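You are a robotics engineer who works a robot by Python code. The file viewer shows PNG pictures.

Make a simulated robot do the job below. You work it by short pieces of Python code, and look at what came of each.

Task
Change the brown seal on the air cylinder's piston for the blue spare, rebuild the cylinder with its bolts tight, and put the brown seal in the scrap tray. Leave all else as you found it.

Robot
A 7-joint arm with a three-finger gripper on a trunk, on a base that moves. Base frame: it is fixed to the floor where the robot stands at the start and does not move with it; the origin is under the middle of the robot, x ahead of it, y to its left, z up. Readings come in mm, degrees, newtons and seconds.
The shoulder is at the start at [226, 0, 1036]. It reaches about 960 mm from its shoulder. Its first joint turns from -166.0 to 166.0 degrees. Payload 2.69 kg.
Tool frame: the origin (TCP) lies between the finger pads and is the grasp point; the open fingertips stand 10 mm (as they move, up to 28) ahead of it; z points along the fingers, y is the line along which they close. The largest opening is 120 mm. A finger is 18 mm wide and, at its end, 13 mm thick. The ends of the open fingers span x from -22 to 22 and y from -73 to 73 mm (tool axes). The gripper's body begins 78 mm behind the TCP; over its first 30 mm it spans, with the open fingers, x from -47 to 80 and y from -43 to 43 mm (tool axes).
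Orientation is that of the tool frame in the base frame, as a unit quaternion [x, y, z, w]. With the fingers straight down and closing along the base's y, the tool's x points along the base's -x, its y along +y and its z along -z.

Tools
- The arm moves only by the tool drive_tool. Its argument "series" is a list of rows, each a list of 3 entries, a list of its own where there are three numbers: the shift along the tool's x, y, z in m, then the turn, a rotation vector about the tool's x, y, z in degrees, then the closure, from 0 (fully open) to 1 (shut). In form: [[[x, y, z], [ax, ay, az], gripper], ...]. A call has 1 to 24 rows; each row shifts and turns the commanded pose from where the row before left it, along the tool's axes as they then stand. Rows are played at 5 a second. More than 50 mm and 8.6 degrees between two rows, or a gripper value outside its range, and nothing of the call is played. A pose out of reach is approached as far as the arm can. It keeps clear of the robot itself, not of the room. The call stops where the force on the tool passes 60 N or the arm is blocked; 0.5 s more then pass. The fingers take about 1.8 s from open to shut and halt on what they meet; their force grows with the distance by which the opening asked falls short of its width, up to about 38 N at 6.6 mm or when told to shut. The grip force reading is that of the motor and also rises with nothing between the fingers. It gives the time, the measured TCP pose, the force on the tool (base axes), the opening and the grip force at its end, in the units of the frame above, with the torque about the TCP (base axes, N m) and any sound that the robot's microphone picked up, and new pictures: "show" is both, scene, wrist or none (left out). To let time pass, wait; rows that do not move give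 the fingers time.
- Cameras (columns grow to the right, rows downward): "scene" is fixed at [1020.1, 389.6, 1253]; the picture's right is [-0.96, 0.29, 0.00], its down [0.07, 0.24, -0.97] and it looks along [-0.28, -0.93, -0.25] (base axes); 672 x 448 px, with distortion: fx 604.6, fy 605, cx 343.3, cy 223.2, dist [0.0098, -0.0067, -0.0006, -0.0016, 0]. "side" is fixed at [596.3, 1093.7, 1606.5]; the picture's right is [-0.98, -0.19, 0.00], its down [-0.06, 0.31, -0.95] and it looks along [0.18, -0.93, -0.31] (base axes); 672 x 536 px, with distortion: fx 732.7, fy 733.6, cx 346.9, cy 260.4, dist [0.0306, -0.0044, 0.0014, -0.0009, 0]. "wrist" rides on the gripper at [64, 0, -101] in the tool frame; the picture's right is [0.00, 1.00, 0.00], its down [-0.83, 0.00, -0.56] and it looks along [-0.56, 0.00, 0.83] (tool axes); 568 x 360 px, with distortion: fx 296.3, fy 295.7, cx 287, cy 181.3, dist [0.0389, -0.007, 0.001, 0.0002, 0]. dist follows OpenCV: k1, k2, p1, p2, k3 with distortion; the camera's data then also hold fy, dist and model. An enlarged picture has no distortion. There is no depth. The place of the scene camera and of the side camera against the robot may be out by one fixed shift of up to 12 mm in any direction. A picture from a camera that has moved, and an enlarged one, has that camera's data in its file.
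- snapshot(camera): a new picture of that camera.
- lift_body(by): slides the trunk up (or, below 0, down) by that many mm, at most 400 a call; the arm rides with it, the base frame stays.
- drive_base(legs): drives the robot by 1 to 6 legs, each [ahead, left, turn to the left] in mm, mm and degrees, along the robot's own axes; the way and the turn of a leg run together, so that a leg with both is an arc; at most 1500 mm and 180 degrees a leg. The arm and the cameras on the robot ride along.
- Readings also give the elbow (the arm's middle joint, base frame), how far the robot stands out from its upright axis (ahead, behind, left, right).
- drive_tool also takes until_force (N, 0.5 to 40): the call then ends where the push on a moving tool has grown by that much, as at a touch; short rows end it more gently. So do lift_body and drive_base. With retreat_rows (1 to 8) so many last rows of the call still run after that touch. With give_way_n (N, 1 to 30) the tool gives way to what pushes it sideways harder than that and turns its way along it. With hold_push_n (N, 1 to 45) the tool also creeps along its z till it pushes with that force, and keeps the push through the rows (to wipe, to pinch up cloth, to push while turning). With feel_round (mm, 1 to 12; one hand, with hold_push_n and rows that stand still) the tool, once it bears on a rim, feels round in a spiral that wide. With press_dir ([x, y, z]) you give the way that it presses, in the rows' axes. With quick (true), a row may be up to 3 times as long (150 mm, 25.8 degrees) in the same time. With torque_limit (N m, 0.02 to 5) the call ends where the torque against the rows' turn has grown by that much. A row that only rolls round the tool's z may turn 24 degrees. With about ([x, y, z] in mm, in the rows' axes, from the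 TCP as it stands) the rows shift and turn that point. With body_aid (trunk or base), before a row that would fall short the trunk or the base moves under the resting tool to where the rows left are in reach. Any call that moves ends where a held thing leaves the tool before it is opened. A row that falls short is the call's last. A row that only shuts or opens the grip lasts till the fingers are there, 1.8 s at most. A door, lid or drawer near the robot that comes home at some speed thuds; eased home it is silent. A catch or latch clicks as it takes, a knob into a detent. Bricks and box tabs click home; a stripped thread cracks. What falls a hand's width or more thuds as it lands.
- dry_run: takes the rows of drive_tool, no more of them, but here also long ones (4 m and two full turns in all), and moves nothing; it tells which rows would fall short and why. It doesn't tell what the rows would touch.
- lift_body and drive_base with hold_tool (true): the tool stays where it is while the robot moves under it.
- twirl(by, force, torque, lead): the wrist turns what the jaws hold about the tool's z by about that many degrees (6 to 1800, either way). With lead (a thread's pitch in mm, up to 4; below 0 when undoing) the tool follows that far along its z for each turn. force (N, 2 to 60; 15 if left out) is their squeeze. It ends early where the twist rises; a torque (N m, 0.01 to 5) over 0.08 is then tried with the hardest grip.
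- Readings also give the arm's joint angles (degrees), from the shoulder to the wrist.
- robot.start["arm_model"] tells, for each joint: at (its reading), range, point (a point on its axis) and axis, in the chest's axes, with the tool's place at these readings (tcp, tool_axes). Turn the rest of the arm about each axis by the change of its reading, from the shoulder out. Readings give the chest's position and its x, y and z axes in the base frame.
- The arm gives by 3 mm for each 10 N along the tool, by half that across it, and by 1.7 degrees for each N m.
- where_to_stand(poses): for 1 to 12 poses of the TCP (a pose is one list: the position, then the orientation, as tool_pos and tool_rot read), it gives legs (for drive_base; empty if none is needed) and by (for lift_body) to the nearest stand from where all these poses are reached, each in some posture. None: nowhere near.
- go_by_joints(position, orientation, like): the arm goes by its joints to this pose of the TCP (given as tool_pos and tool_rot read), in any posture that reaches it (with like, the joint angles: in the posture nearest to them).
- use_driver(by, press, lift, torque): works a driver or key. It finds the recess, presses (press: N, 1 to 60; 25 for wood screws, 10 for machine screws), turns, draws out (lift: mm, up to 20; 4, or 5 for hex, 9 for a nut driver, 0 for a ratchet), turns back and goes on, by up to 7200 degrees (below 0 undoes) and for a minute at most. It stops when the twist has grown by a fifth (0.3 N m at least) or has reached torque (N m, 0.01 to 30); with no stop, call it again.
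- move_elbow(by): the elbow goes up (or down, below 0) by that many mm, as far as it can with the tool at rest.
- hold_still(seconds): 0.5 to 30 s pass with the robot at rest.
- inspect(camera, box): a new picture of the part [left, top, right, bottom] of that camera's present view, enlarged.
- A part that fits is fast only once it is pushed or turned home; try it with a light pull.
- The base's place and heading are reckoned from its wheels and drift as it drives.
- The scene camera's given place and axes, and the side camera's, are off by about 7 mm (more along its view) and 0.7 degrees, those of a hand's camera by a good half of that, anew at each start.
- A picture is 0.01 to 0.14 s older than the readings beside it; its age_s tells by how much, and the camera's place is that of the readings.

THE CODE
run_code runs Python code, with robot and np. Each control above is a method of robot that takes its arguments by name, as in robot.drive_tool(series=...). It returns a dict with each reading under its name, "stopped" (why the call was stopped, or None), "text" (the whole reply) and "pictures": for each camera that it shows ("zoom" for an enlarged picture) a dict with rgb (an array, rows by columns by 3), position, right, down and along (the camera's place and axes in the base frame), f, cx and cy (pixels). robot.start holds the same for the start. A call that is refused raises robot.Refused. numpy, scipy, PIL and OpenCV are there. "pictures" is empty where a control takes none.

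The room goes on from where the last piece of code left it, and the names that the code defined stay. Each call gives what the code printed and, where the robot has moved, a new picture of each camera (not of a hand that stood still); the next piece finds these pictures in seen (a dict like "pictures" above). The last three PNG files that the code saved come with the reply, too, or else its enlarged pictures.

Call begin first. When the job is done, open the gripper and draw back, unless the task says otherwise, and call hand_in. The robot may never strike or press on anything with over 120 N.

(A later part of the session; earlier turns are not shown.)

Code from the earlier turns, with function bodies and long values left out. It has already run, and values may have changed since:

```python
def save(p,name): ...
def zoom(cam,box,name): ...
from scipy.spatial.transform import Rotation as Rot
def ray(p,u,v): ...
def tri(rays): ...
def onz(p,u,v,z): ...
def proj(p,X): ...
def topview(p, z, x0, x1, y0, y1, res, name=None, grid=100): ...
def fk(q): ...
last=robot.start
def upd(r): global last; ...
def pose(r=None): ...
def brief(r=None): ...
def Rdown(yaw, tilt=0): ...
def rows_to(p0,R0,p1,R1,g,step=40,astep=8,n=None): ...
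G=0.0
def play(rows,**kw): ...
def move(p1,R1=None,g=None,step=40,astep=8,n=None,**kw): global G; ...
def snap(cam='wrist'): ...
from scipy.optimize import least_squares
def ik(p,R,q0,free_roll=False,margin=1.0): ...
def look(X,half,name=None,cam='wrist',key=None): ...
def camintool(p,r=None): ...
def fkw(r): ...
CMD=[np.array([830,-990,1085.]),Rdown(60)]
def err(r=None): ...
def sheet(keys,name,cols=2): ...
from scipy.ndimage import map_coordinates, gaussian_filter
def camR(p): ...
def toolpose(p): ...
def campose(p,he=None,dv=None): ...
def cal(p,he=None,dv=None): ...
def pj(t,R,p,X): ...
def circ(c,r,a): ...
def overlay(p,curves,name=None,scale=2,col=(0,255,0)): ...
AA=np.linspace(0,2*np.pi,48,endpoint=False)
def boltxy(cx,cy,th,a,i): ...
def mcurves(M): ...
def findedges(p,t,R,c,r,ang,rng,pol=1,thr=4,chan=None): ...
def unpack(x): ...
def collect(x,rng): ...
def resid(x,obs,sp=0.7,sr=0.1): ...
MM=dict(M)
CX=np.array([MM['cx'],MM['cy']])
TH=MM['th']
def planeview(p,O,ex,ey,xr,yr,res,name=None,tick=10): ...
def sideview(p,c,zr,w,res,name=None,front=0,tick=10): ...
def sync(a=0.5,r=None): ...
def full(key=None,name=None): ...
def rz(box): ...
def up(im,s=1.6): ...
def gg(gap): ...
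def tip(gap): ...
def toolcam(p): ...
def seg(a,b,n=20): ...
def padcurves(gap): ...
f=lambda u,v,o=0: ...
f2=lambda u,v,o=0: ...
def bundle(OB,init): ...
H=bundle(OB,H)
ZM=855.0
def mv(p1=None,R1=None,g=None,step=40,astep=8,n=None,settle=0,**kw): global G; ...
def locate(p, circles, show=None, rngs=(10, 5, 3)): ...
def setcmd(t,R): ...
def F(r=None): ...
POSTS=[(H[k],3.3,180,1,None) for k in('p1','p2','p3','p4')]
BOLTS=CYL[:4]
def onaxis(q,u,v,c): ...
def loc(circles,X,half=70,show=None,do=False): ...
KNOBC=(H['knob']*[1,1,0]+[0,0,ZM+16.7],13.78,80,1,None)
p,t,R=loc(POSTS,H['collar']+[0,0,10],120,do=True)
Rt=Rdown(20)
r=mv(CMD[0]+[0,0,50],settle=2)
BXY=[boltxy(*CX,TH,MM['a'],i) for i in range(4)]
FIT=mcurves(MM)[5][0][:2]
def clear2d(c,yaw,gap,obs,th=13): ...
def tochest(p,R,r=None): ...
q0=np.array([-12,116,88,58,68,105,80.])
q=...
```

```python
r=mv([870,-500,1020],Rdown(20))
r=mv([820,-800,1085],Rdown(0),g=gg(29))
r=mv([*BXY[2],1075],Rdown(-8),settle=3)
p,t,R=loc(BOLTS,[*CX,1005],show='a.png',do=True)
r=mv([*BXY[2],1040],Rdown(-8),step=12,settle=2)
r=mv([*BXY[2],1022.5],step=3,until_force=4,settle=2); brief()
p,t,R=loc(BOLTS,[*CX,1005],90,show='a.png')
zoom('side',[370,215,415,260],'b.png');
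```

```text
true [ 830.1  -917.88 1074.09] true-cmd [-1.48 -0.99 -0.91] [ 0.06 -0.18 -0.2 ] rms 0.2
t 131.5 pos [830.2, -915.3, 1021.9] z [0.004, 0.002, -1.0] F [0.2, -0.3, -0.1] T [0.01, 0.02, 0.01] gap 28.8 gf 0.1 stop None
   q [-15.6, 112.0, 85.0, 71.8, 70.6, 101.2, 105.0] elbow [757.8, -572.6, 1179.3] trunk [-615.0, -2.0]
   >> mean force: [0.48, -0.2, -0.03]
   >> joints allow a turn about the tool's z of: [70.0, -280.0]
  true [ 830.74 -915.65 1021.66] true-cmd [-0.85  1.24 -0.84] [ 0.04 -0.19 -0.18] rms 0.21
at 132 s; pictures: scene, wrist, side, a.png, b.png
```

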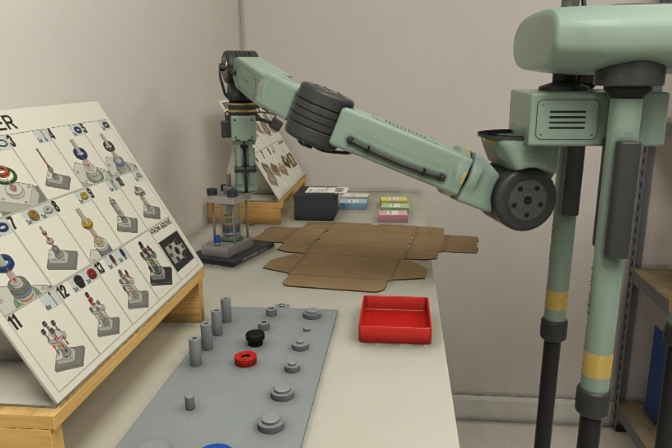

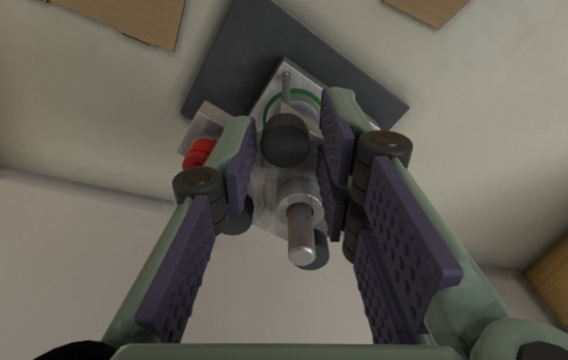

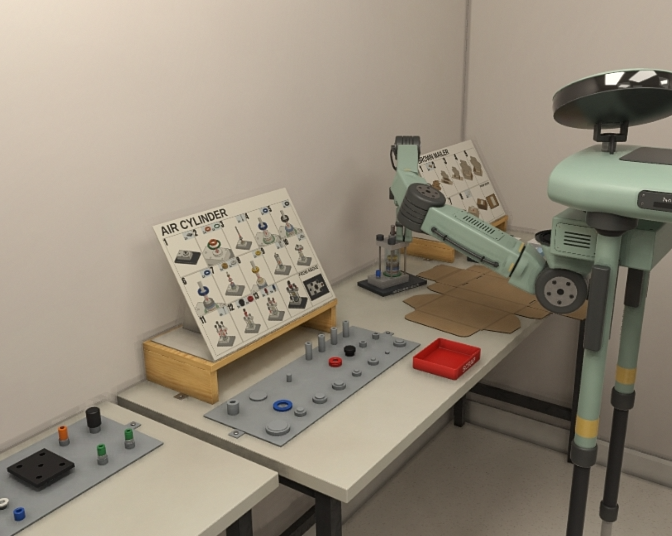

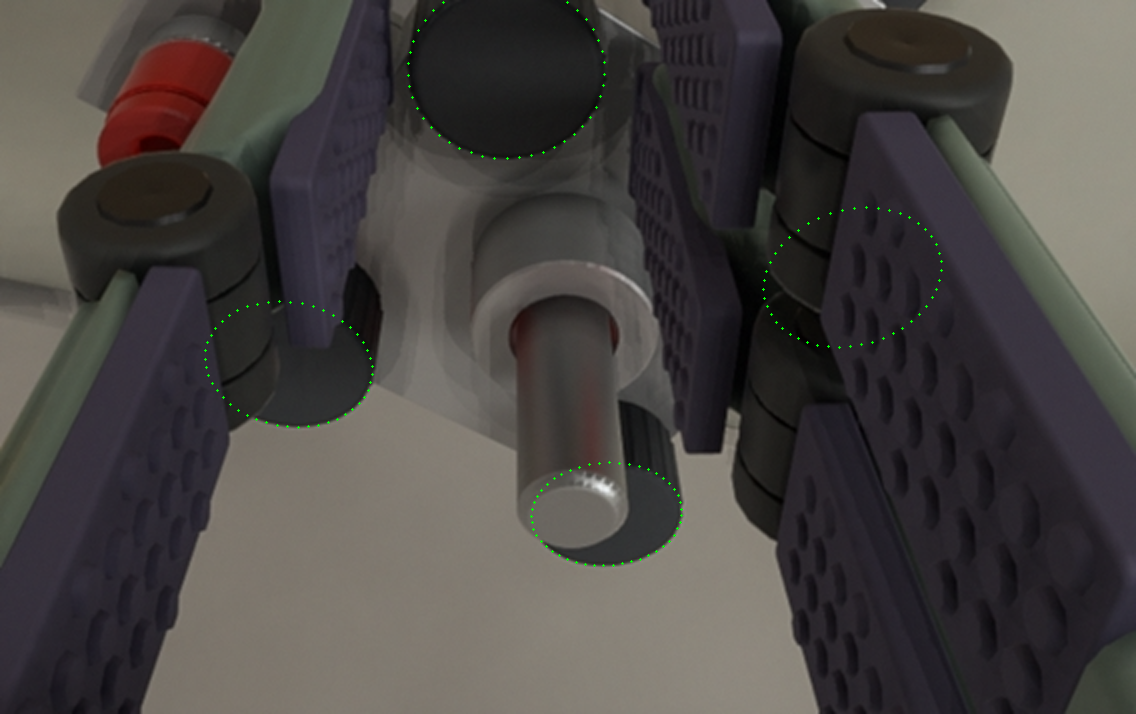

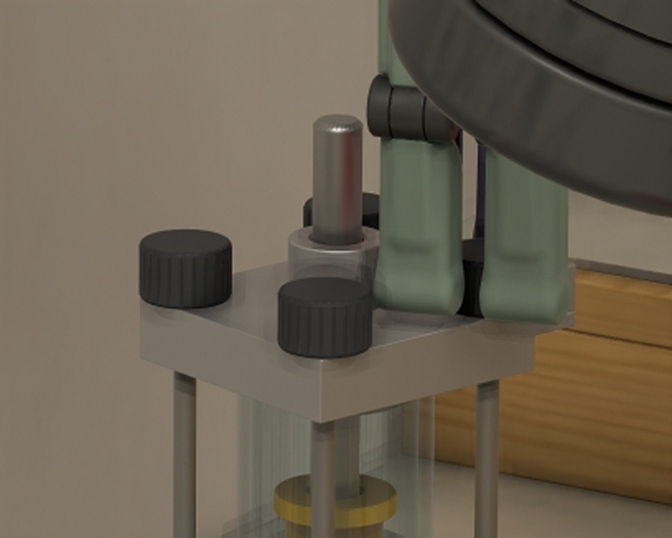

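```python
def servo(tg,Rt,circles,X=None,half=90,tol=0.4,n=4,wig=3,show=None):
    tg=np.array(tg,float)
    for k in range(n+1):
        p=look(X if X is not None else CMD[0]+CMD[1]@[0,0,30],half); t,R,e=locate(p,circles,show)
        d=t-tg; a=Rot.from_matrix(R@Rt.T).as_rotvec(degrees=True)
        print('  servo',k,d,a,'rms',round(e,2))
        if (np.hypot(*d[:2])<tol and abs(d[2])<0.8 and np.abs(a).max()<0.3) or k==n: break
        setcmd(t,R)
        if wig and np.linalg.norm(d)<2: mv(tg+[0,0,wig],Rt)
        mv(tg,Rt,settle=3)
    return p,t,R
p,t,R=servo([*BXY[2],1022.7],Rdown(-8),BOLTS)
r=mv(g=1.0,settle=3); brief()
for y in (-5,-2,2,8,14):
    r=mv(R1=Rdown(y),settle=2); print(y,r['ft_torque'],F(),err(),r['finger_gap'])
p=look([*CX,1005],120,'a.png')
```

```text
servo 0 [-0.82  1.22 -0.99] [ 0.04 -0.2  -0.19] rms 0.25
  servo 1 [-0.07 -0.12  0.48] [ 0.23  0.33 -0.1 ] rms 0.23
  servo 2 [ 0.3 -0.4  0. ] [-0.49  0.1   0.38] rms 0.34
  servo 3 [-0.31  0.75  0.18] [ 0.02 -0.18 -0.11] rms 0.41
  servo 4 [ 0.52 -0.48 -1.02] [ 0.09 -0.21 -0.14] rms 0.25
t 138.7 pos [832.9, -917.5, 1021.2] z [-0.002, 0.002, -1.0] F [0.2, -0.1, -0.5] T [0.0, 0.03, 0.01] gap 21.3 gf 37.9 stop None
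   q [-15.1, 111.8, 85.1, 70.8, 70.6, 101.5, 105.5] elbow [753.8, -572.7, 1175.6] trunk [-615.0, -2.0]
   >> mean force: [0.41, -0.12, 0.18]
   >> joints allow a turn about the tool's z of: [70.0, -280.0]
-5 [0.02, 0.01, -0.09] [ 3.12 -1.14  0.1 ] (array([ 1.31, -0.51, -1.5 ]), array([ 0.11, -0.  , -0.27])) 21.3
-2 [0.05, -0.03, -0.05] [ 2.96 -1.64  0.7 ] (array([ 1.31, -0.51, -1.5 ]), array([ 0.11, -0.  , -0.18])) 21.3
2 [0.0, 0.0, -0.06] [ 2.66 -1.28  1.2 ] (array([ 1.31, -0.51, -1.5 ]), array([ 0.12, -0.11, -0.51])) 21.3
8 [0.02, 0.02, -0.04] [ 2.55 -0.92  1.06] (array([ 1.31, -0.51, -1.5 ]), array([ 0.12, -0.11, -0.09])) 21.3
14 [0.06, 0.02, -0.03] [ 2.73 -1.22  0.61] (array([ 1.31, -0.51, -1.4 ]), array([ 0.14, -0.21, -0.33])) 21.3
at 142 s; pictures: scene, wrist, side, a.png
```

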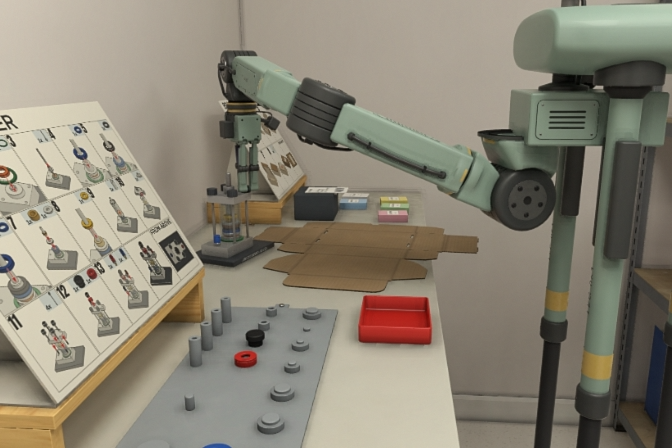

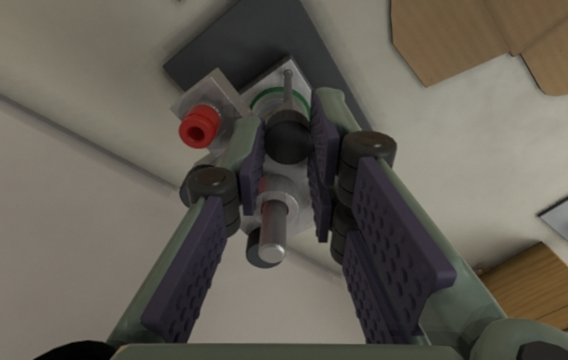

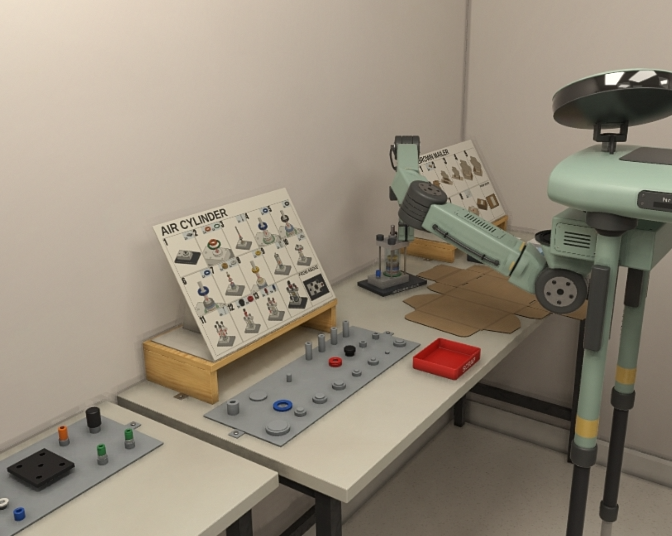

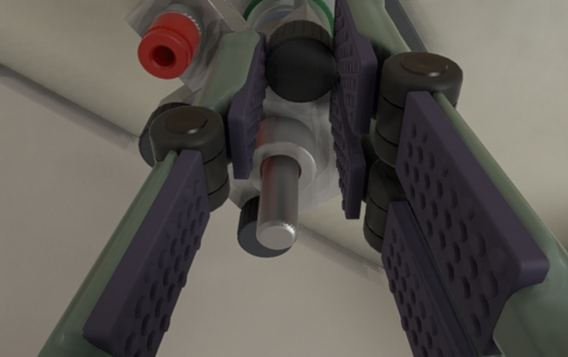

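```python
def rollrows(dyaw,g,dz=0,per=20):
    n=int(np.ceil(abs(dyaw)/per))
    return [[[0,0,-dz/n/1000],[0,0,-dyaw/n],float(g)] for _ in range(n)]
def still(g,n=1): return [[[0,0,0],[0,0,0],float(g)] for _ in range(n)]
def applyrows(rows):
    p,R=CMD
    for s,a,g in rows: p=p+R@np.array(s)*1000; R=R@Rot.from_rotvec(np.radians(a)).as_matrix()
    CMD[:]=[p,R]
def run(rows,**kw):
    global G
    r=play(rows,**kw); G=rows[-1][2]
    if r['stopped']: CMD[:]=list(pose(r)); print('  STOP:',r['stopped'][:200])
    else: applyrows(rows)
    for l in r['text'].split('\n'):
        if l.startswith('heard') or 'short' in l: print('  !!',l)
    return r
def yawnow():
    R=CMD[1]; return np.degrees(np.arctan2(-R[1,0],-R[0,0]))
def headz(p,c,z0,r_=None):
    q=p.get('dv'); z=z0; r_=r_ or MM['rb']
    t,R=campose(p,None,q)
    for rng in (12,5,3):
        a0=np.arctan2(c[1]-t[1],c[0]-t[0])
        e=findedges(p,t,R,np.r_[c,z],r_,a0+np.radians(np.linspace(-45,45,21)),rng,pol=1,thr=2)
        if len(e)<4: return np.nan
        s=least_squares(lambda x:((pj(t,R,p,circ(np.r_[c,x[0]],r_,e[:,0]))-e[:,1:3])*e[:,3:5]).sum(1),[z],loss='cauchy'); z=s.x[0]
    return z
GO=gg(28.5); GC=gg(15.5)
r=run(rollrows(52-14,1.0)+still(1.0,2)); print(r['ft_torque'],F())
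turned=60
def stroke(d=60,dz=0):
    return run(still(GO)+rollrows(-d,GO)+still(GO)+still(GC,2)+rollrows(d,GC,dz)+still(GC,2))
SIDEBOX=[372,222,412,292]
ims=[]
for k in range(5):
    r=stroke(60,0.2); turned+=60; print(turned,r['ft_torque'],F(),r['finger_gap'],r['grip_force'],r['tool_pos'])
r=run(still(GO,2))
p=look([*CX,1005],100); t,R,e=locate(p,[BOLTS[j] for j in(0,1,3)],'a.png'); print(t,headz(p,BXY[2],1005.5))
zoom('scene',[200,165,260,255],'b.png');
```

```text
[0.03, 0.04, -0.04] [ 2.76 -1.25  0.27]
120 [-0.03, -0.02, 0.02] [ 0.67 -0.54  0.43] 21.3 22.7 [832.9, -917.5, 1021.5]
180 [0.01, 0.01, 0.05] [ 0.95 -0.29  0.03] 21.3 21.5 [831.7, -916.7, 1023.2]
240 [-0.03, 0.0, -0.02] [ 1.33 -0.33  0.19] 21.3 22.1 [831.7, -916.8, 1023.1]
300 [-0.04, 0.0, -0.04] [ 2.32 -0.73  0.71] 21.3 21.8 [831.8, -916.7, 1023.6]
360 [0.02, -0.01, -0.04] [ 3.32 -1.39  0.78] 21.3 21.4 [831.9, -916.5, 1023.7]
[ 830.85 -916.55 1023.82] 1005.6404947432287
at 161 s; pictures: scene, wrist, side, a.png, b.png
```

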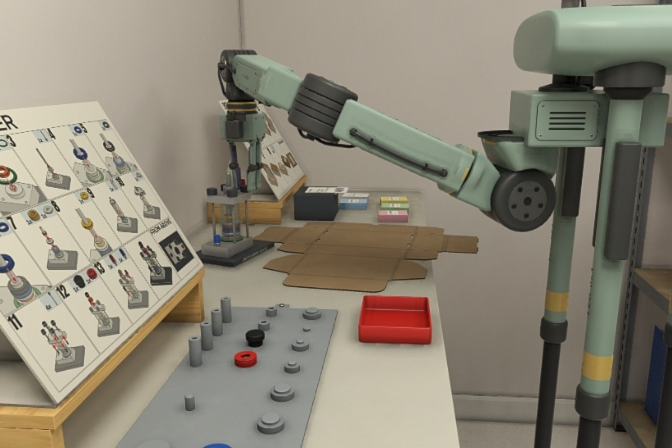

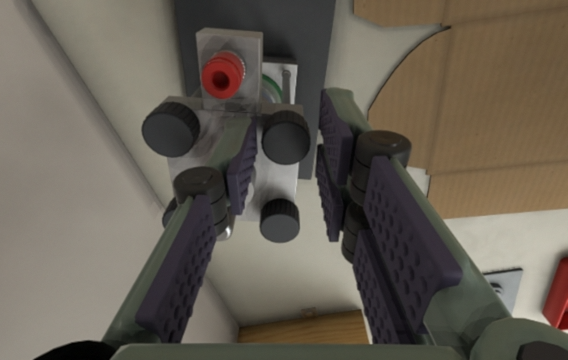

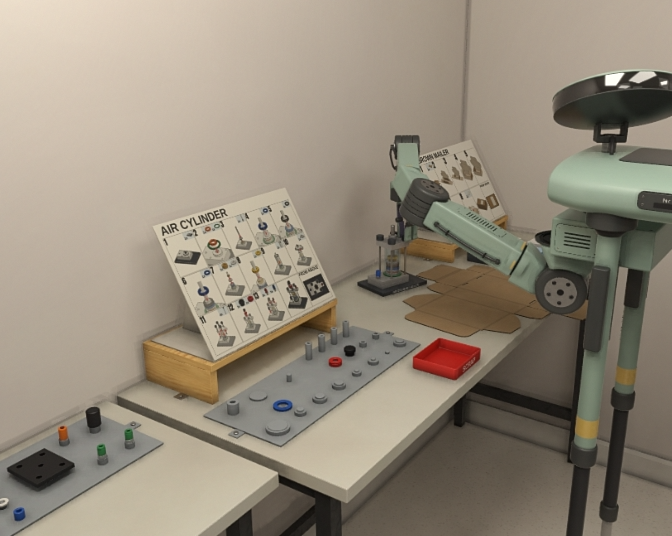

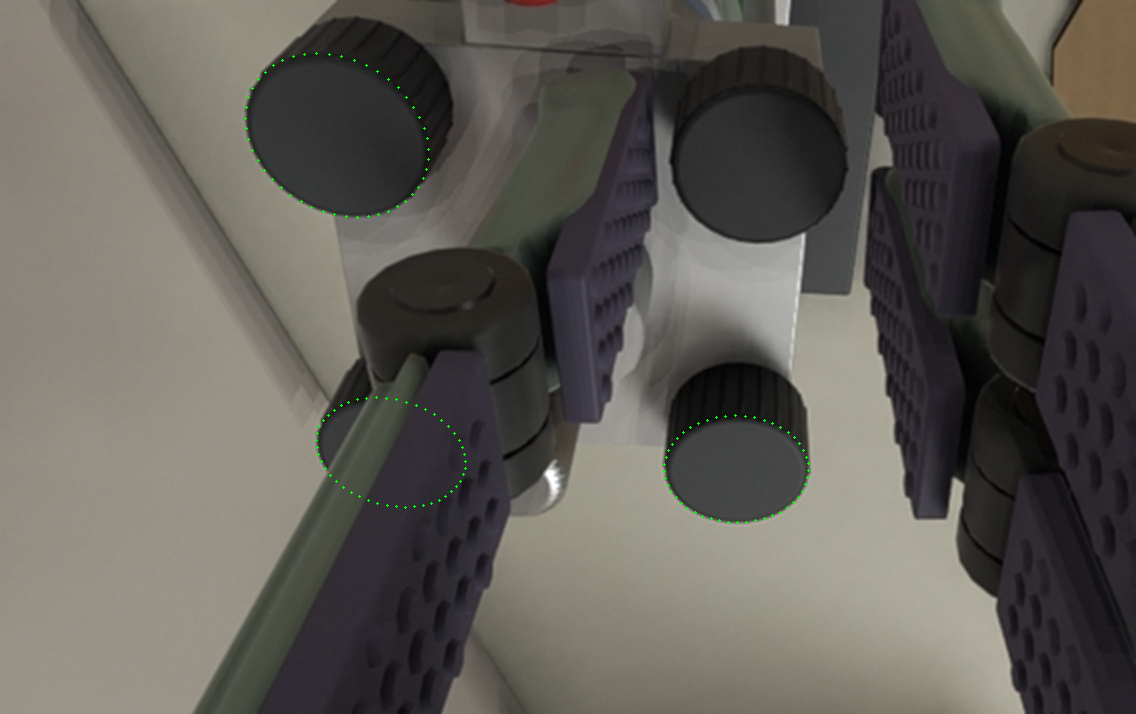

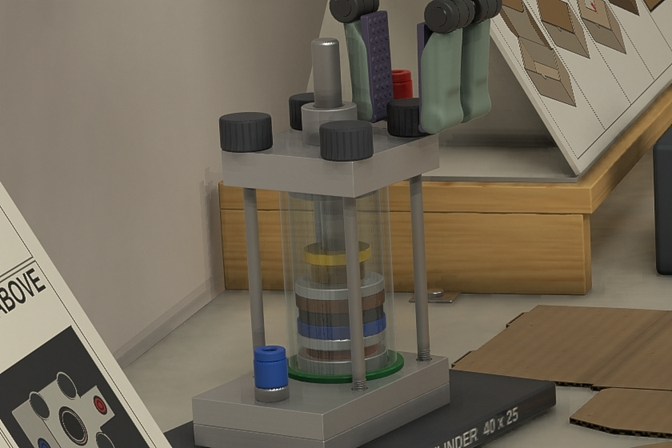

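```python
def pulltest(dz=2.5):
    r=run([[[0,0,-dz/2000],[0,0,0],G]]*2+still(G,3)); f=F()
    if f[2]<-2.0: run([[[0,0,dz/1000],[0,0,0],G]]+still(G,1))
    return f
def unscrew(turned,maxturn,d=60,pitch=0.9,every=3):
    k=0
    while turned<maxturn:
        r=stroke(d,pitch*d/360); turned+=d; k+=1
        if r['stopped']: return turned,False
        if k%every==0:
            f0=F(); f=pulltest(); print(turned,r['tool_pos'],'F',f0,'pull',f,'gap',last['finger_gap'])
            if f[2]>-2.0: return turned,True
    return turned,False
turned,free=unscrew(turned,2200); print(turned,free)
zoom('scene',[200,165,260,255],'b.png');
```

```text
540 [831.4, -918.5, 1023.7] F [ 2.92 -1.94  0.6 ] pull [ 2.25 -1.02 -4.47] gap 21.2
720 [831.3, -918.5, 1023.9] F [ 0.76 -1.41  0.59] pull [-0.67  0.56 -4.62] gap 21.2
900 [832.2, -916.9, 1024.3] F [ 2.25 -1.71  0.61] pull [ 1.92 -1.22 -3.74] gap 21.2
1080 [832.1, -917.0, 1024.0] F [ 2.04 -1.34  1.23] pull [ 1.94 -1.53 -3.84] gap 21.4
1260 [831.1, -917.0, 1024.3] F [ 0.97 -0.44 -0.08] pull [ 2.07 -0.82 -6.65] gap 21.4
1440 [830.9, -916.6, 1024.8] F [ 0.82 -0.5   0.18] pull [ 0.09 -0.14 -0.61] gap 21.4
1440 True
at 233 s; pictures: scene, wrist, side, b.png
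```

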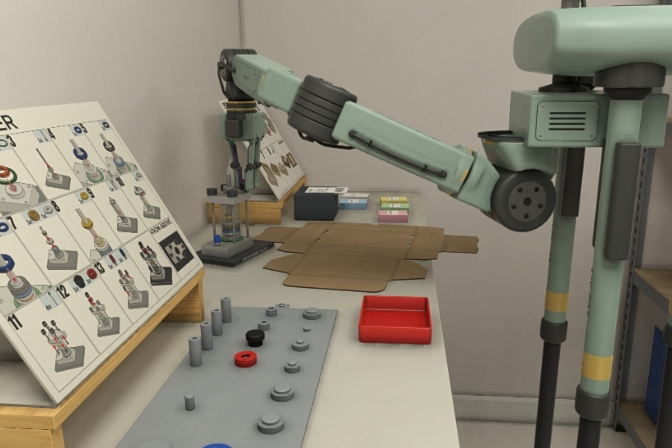

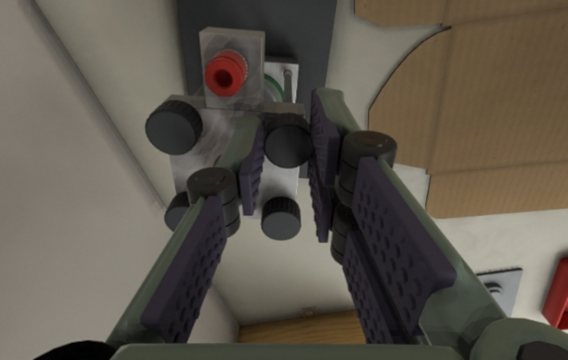

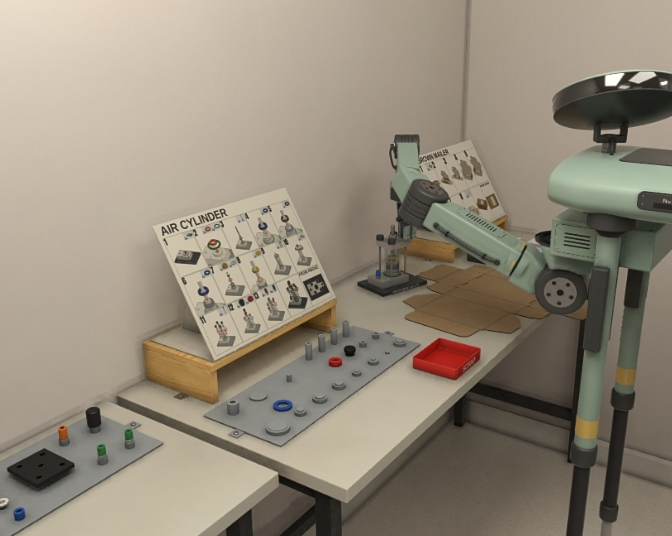

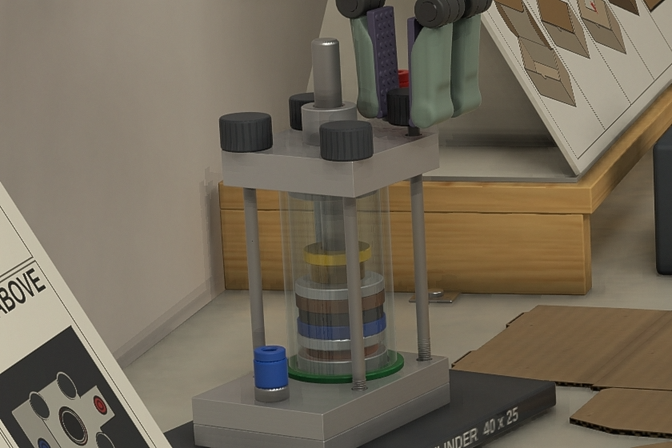

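```python
r=mv(g=1.0,settle=1)
print(CMD[0],yawnow())
r=mv(CMD[0]+[0,0,15],step=3,until_force=5,settle=2); print(r['tool_pos'],F())
zoom('scene',[200,165,260,255],'b.png');
r=mv([*CMD[0][:2],1137],step=6,until_force=5,settle=2); brief()
zoom('scene',[195,115,275,215],'c.png');
look([*BXY[2],1000],70,'a.png');
```

```text
[ 831.59 -916.89 1028.9 ] 52.00000000000003
[831.1, -918.4, 1041.0] [ 0.19 -0.03 -0.5 ]
t 239.3 pos [831.1, -916.8, 1134.7] z [0.0, 0.0, -1.0] F [0.7, -0.3, -0.7] T [-0.02, -0.03, 0.01] gap 21.4 gf 36.5 stop None
   q [-8.0, 121.3, 85.8, 53.1, 66.0, 111.2, 52.9] elbow [712.0, -608.5, 1225.7] trunk [-615.0, -2.0]
   >> mean force: [-0.06, 0.04, -0.65]
   >> joints allow a turn about the tool's z of: [120.0, -220.0]
at 239 s; pictures: scene, wrist, side, b.png, c.png, a.png
```

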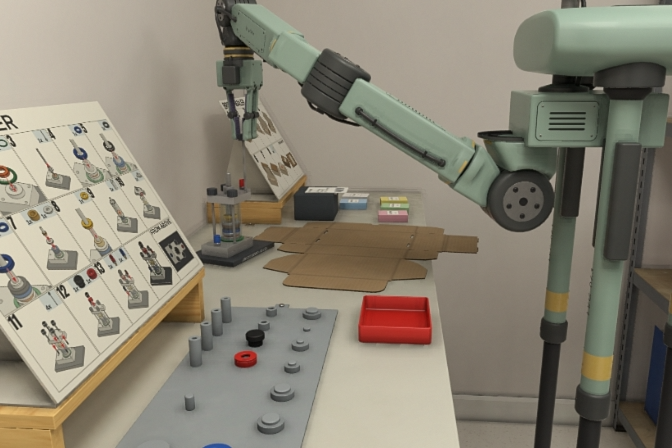

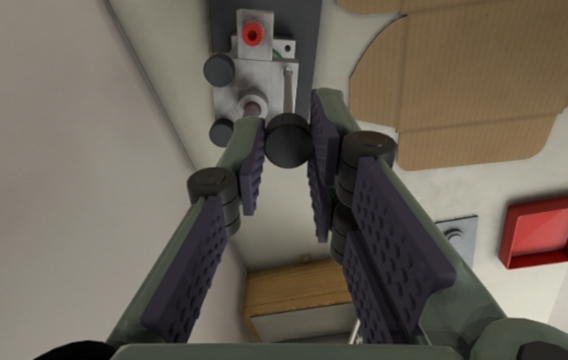

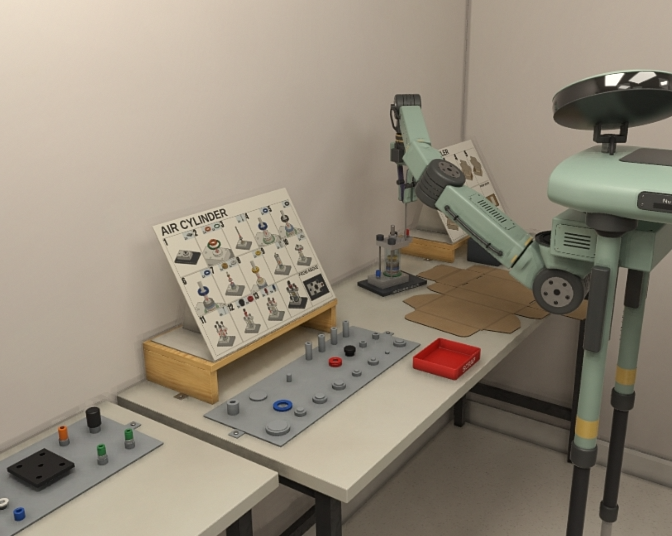

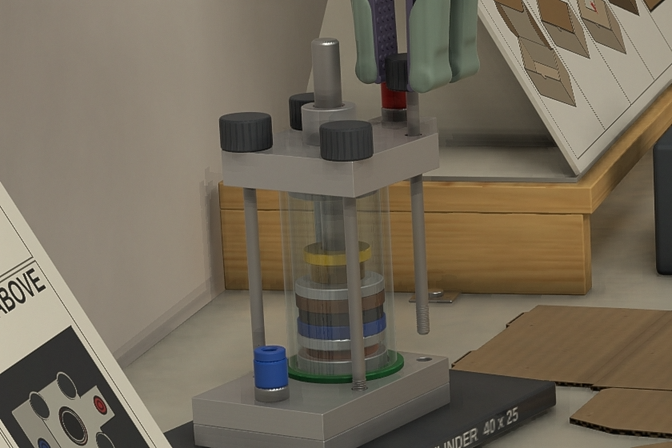

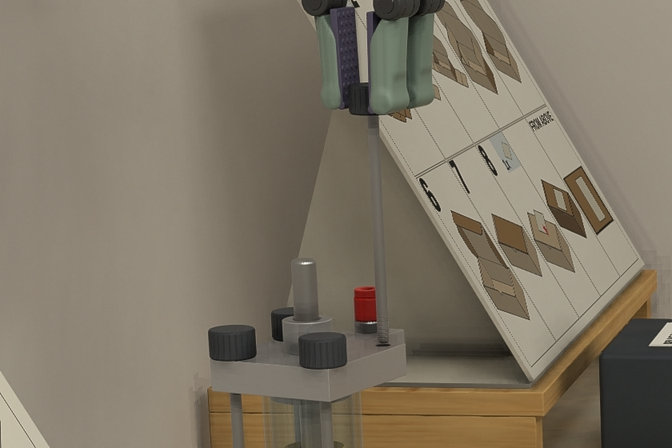

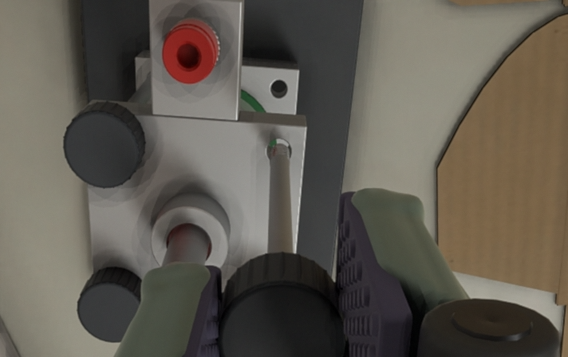

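```python
r=mv(CMD[0]+[0,0,12],settle=2); print(r['tool_pos'],r['joint angles'],err())
zoom('scene',[215,160,265,200],'c.png');
r=mv([785,-890,1147],step=15)
r=mv([800,-700,1120],Rdown(35))
r=mv([*H['p1'][:2],1075],Rdown(20))
r=mv([*H['p1'][:2],1048],settle=3,step=15)
p,t,R=loc(POSTS,H['p1']+[15,10,0],70,do=True)
p2=look(H['p1'],31,key='tip1')
def toolcurves(t,R,L): return [t+c@R.T for c in L]
overlay(cal(p2,dv=p['dv']),[circ(H['p1'],3.3,AA[::2])]+toolcurves(t,R,[circ([0,0,144],2.5,AA[::2])]),'a.png');
look(H['p1']+[0,0,15],37,'b.png',cam='scene');
```

```text
[830.4, -917.2, 1145.7] [-6.8, 122.1, 85.9, 50.8, 66.1, 112.5, 53.8] (array([-1.19, -0.31, -3.3 ]), array([0. , 0. , 0.1]))
  true [ 930.19 -527.81 1045.42] true-cmd [-0.07 -1.9  -2.58] [0.2  0.21 0.14] rms 0.65
at 245 s; pictures: scene, wrist, side, c.png, a.png, b.png
```

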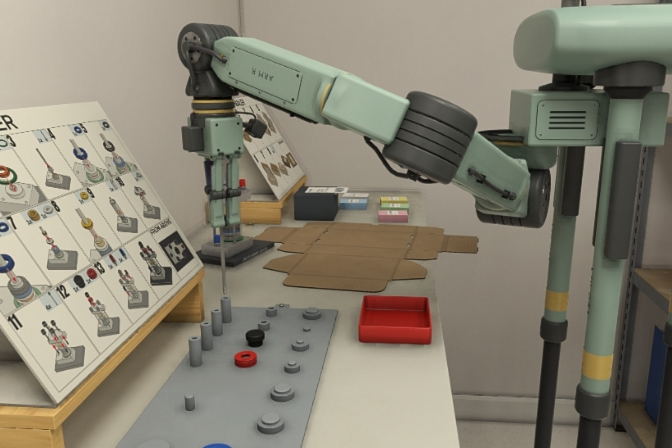

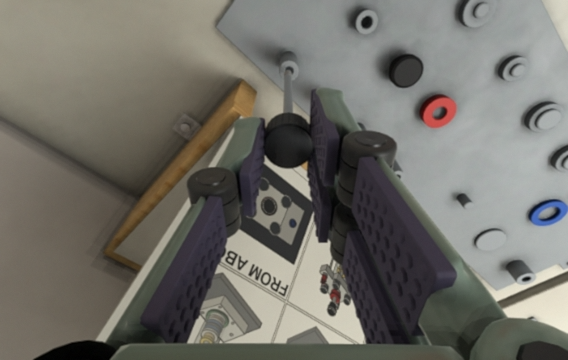

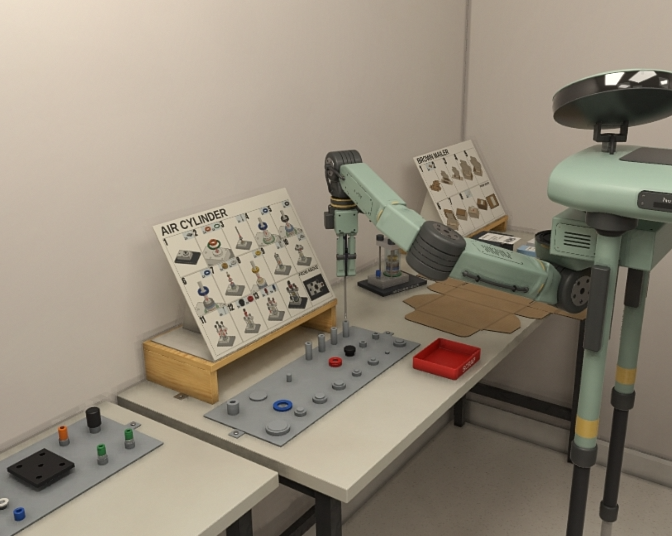

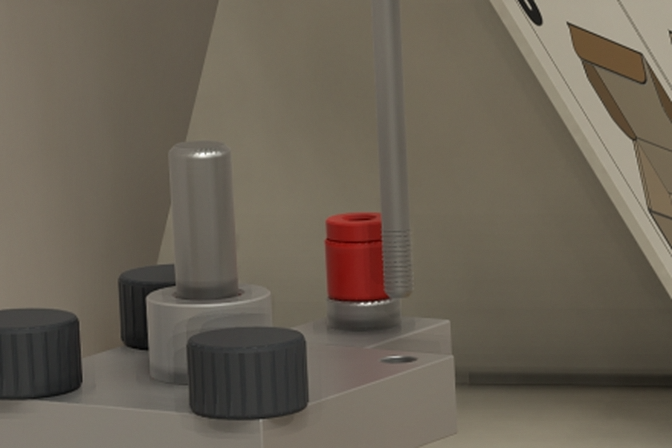

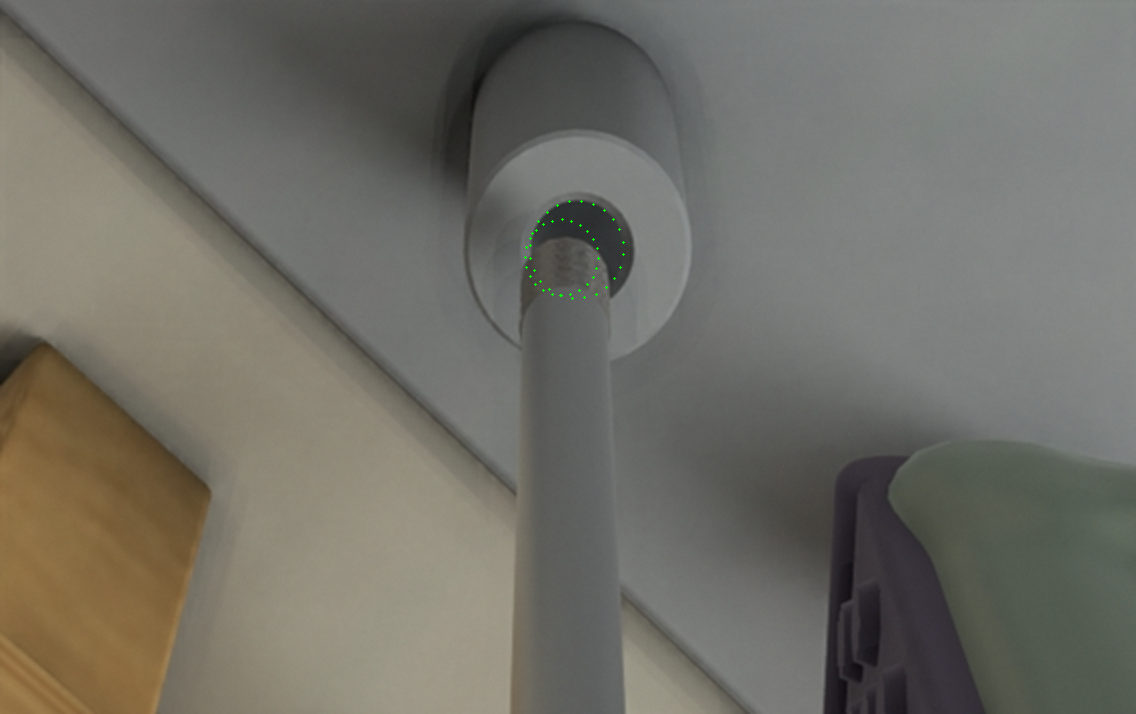

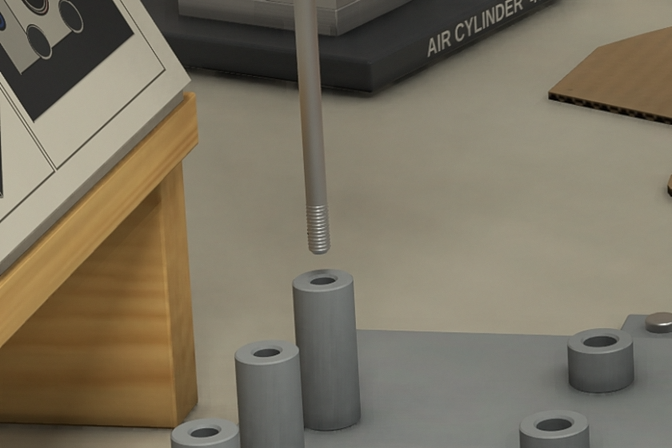

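```python
def gradim(p):
    im=gaussian_filter(np.asarray(p['rgb'],float),(1.0,1.0,0))
    return np.gradient(im,axis=1),np.gradient(im,axis=0)
def escore(gr,uv,n):
    s=0
    for k in range(3):
        s=s+(map_coordinates(gr[0][...,k],[uv[:,1],uv[:,0]],order=1)*n[:,0]+map_coordinates(gr[1][...,k],[uv[:,1],uv[:,0]],order=1)*n[:,1])**2
    return np.mean(np.minimum(np.sqrt(s),12))
def curve_n(q,X):
    uv=pj(q['position'],camR(q),q,X); tg=np.gradient(uv,axis=0); tg/=np.linalg.norm(tg,axis=1)[:,None]
    return uv,np.stack([tg[:,1],-tg[:,0]],1)
def bolttip(p,L=143,rng=5,show=None):
    q=toolcam(p); gr=gradim(p); rs=2.7
    def lines(y): return [seg([0,0+s*rs,31],[0,y+s*rs,L],40)[14:37] for s in(-1,1)]
    ys=np.arange(-rng,rng,0.05); y=ys[np.argmax([sum(escore(gr,*curve_n(q,c)) for c in lines(y)) for y in ys])]
    arc=lambda x:circ([x,y,L-0.7],rs,np.radians(np.linspace(-70,70,21)))
    xs=np.arange(-rng,rng,0.05); sc=np.array([escore(gr,*curve_n(q,arc(x))) for x in xs]); x=xs[np.argmax(sc)]
    if show: overlay(q,lines(y)+[arc(x)],show)
    return np.array([x,y,L])
bt=bolttip(p2,show='a.png'); print(bt)
PO=[(H[k],7.6,180,0,None) for k in('p1','p2','p3','p4')]
t,R,e=locate(p2,PO[:1],show='b.png'); print(t,e,t+R@bt-H['p1'])
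```

```text
[ -0.8    0.45 143.  ]
[ 930.51 -528.09 1045.42] 0.7481837400654539 [ 0.35 -1.    7.53]
at 245 s; pictures: a.png, b.png
```

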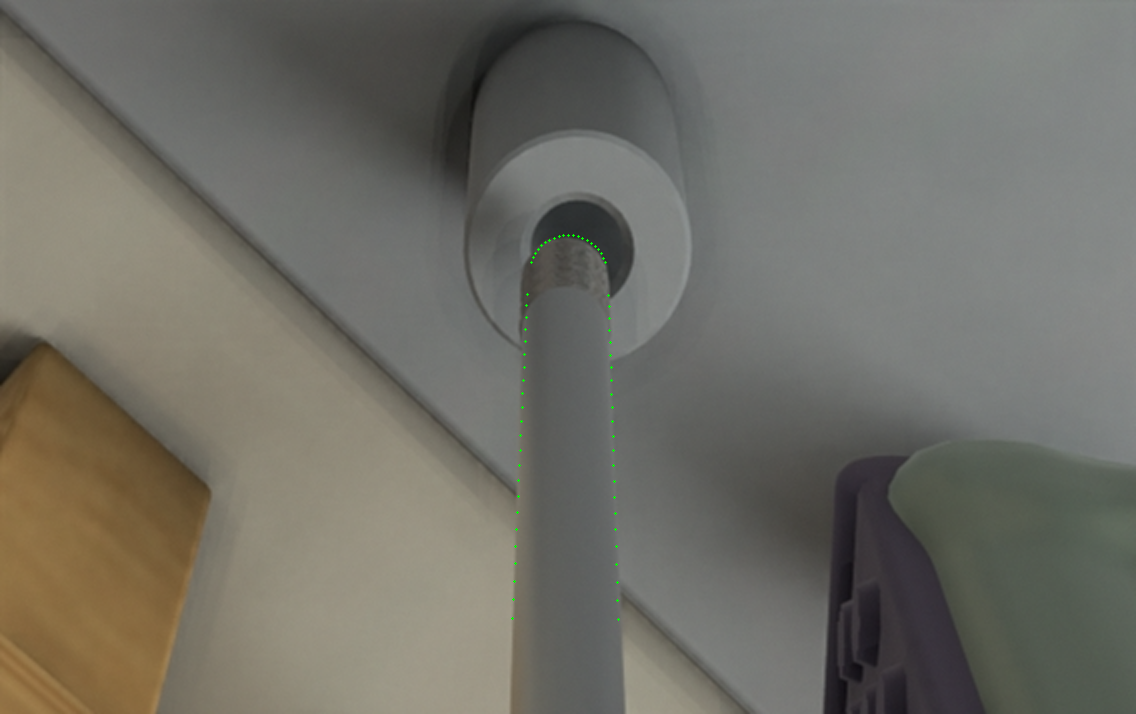

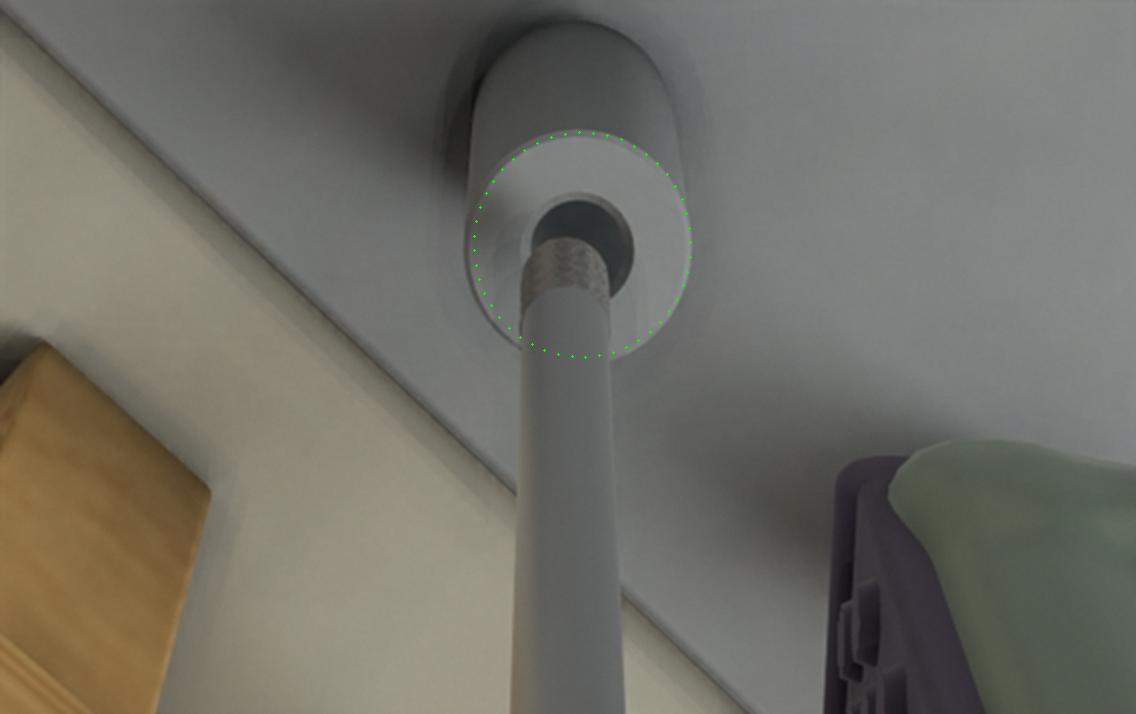

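```python
def bolttip(p,L=143,rng=5,show=None):
    q=toolcam(p); gr=gradim(p); rs=2.9
    def lines(y): return [seg([0,0+s*rs,31],[0,y+s*rs,L],40)[14:37] for s in(-1,1)]
    ys=np.arange(-rng,rng,0.05); y=ys[np.argmax([sum(escore(gr,*curve_n(q,c)) for c in lines(y)) for y in ys])]
    arc=lambda x:circ([x,y,L-0.7],rs,np.radians(np.linspace(-70,70,21)))
    xs=np.arange(-rng,rng,0.05); sc=np.array([escore(gr,*curve_n(q,arc(x))) for x in xs]); x=xs[np.argmax(sc)]
    return np.array([x,y,L]),lines(y)+[arc(x)]
PO={k:(H[k],7.95,180,0,None) for k in('p1','p2','p3','p4')}
def aim(circles,target,L=143,name='a.png'):
    p=look(target,31); bt,cv=bolttip(p,L); t,R,e=locate(p,circles,rngs=(16,8,4))
    overlay(cal(p,dv=p['dv']),toolcurves(t,R,cv)+[circ(c,r_,AA) for c,r_,*_ in circles],name,scale=1)
    off=t+R@bt-target; print('  tip in hand',bt,'tip-target',off,'rms',round(e,2),'true-cmd',t-CMD[0])
    return t,R,bt,off
t,R,bt,off=aim([PO['p1']],H['p1'])
setcmd(t,R); Rt=Rdown(20)
r=mv(H['p1']+[0,0,3]-Rt@bt,Rt,settle=3)
t,R,bt,off=aim([PO['p1']],H['p1'])
r=mv(CMD[0]-[0,0,12],step=1.5,until_force=2.5); brief()
look(H['p1']+[0,0,15],37,'b.png',cam='scene');
```

```text
tip in hand [ -1.1   0.3 143. ] tip-target [ 0.35 -0.84  7.59] rms 0.68 true-cmd [ 0.02 -0.11  0.06]
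  tip in hand [  1.85   0.65 143.  ] tip-target [-2.03 -0.38  3.32] rms 0.65 true-cmd [0.02 0.15 0.33]
t 248.2 pos [929.9, -524.9, 1028.9] z [0.006, 0.003, -1.0] F [-0.1, -1.0, -0.9] T [-0.04, 0.02, -0.03] gap 21.4 gf 37.1 stop None
   q [-69.2, 107.6, 72.9, 92.8, 71.2, 105.3, 107.5] elbow [695.8, -270.8, 1159.3] trunk [-615.0, -2.0]
   >> joints allow a turn about the tool's z of: [60.0, -100.0]
at 248 s; pictures: scene, wrist, side, a.png, b.png
```

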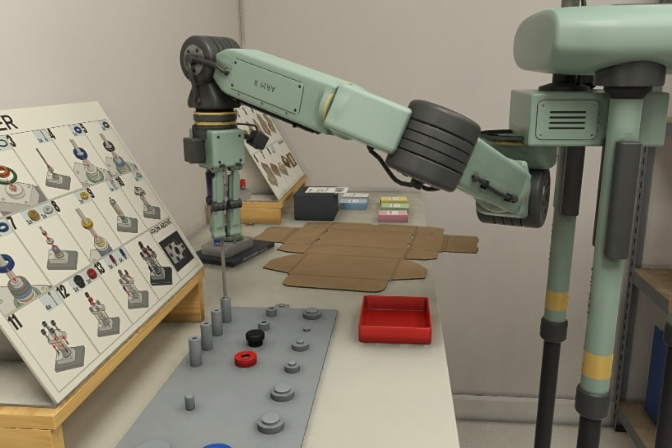

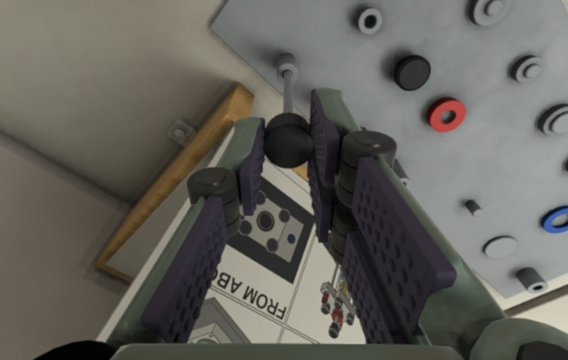

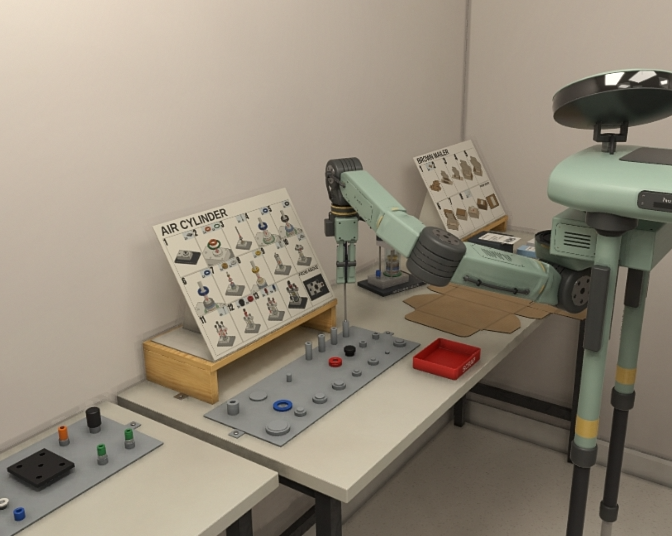

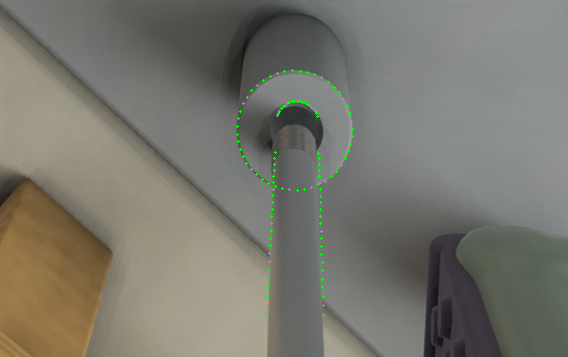

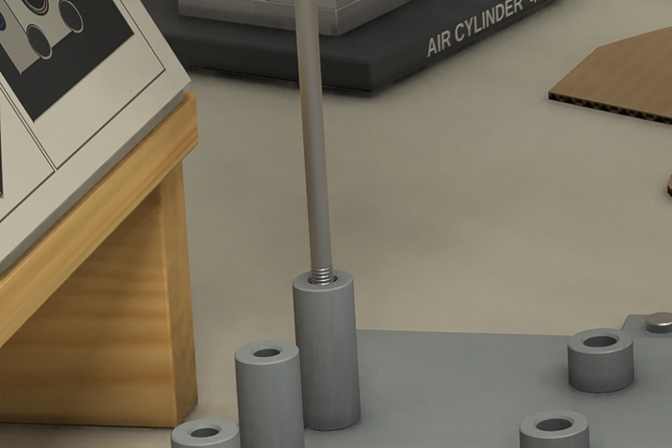

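```python
r=mv([*CMD[0][:2],992],step=2,until_force=3); brief()
POSTZ=pose()[0][2]
r=mv(g=gg(40),settle=2)
p=look(CMD[0]+[0,0,-20],50,'a.png')
r=mv(CMD[0]+[0,0,45],settle=1)
look(H['p1']+[0,0,40],70,'b.png',cam='scene');
```

```text
STOP: stopped in row 18: the force on the tool changed by as much as was asked; the commanded pose now lies on the row's line, as far along as the tool got
t 252.3 pos [928.5, -524.8, 999.3] z [0.006, 0.003, -1.0] F [0.1, -0.1, -0.5] T [0.03, 0.02, 0.0] gap 21.4 gf 36.7 stop stopped in row 18: the force on the tool changed by as much as was asked; the commanded pose now lies on the row's line, as far along as the tool got
   q [-70.0, 105.3, 74.7, 95.6, 73.1, 103.0, 106.6] elbow [699.3, -264.0, 1142.4] trunk [-615.0, -2.0]
   >> joints allow a turn about the tool's z of: [60.0, -130.0]
   >> stopped in row 18: the force on the tool changed by as much as was asked; the commanded pose now lies on the row's line, as far along as the tool got
at 255 s; pictures: scene, wrist, side, a.png, b.png
```

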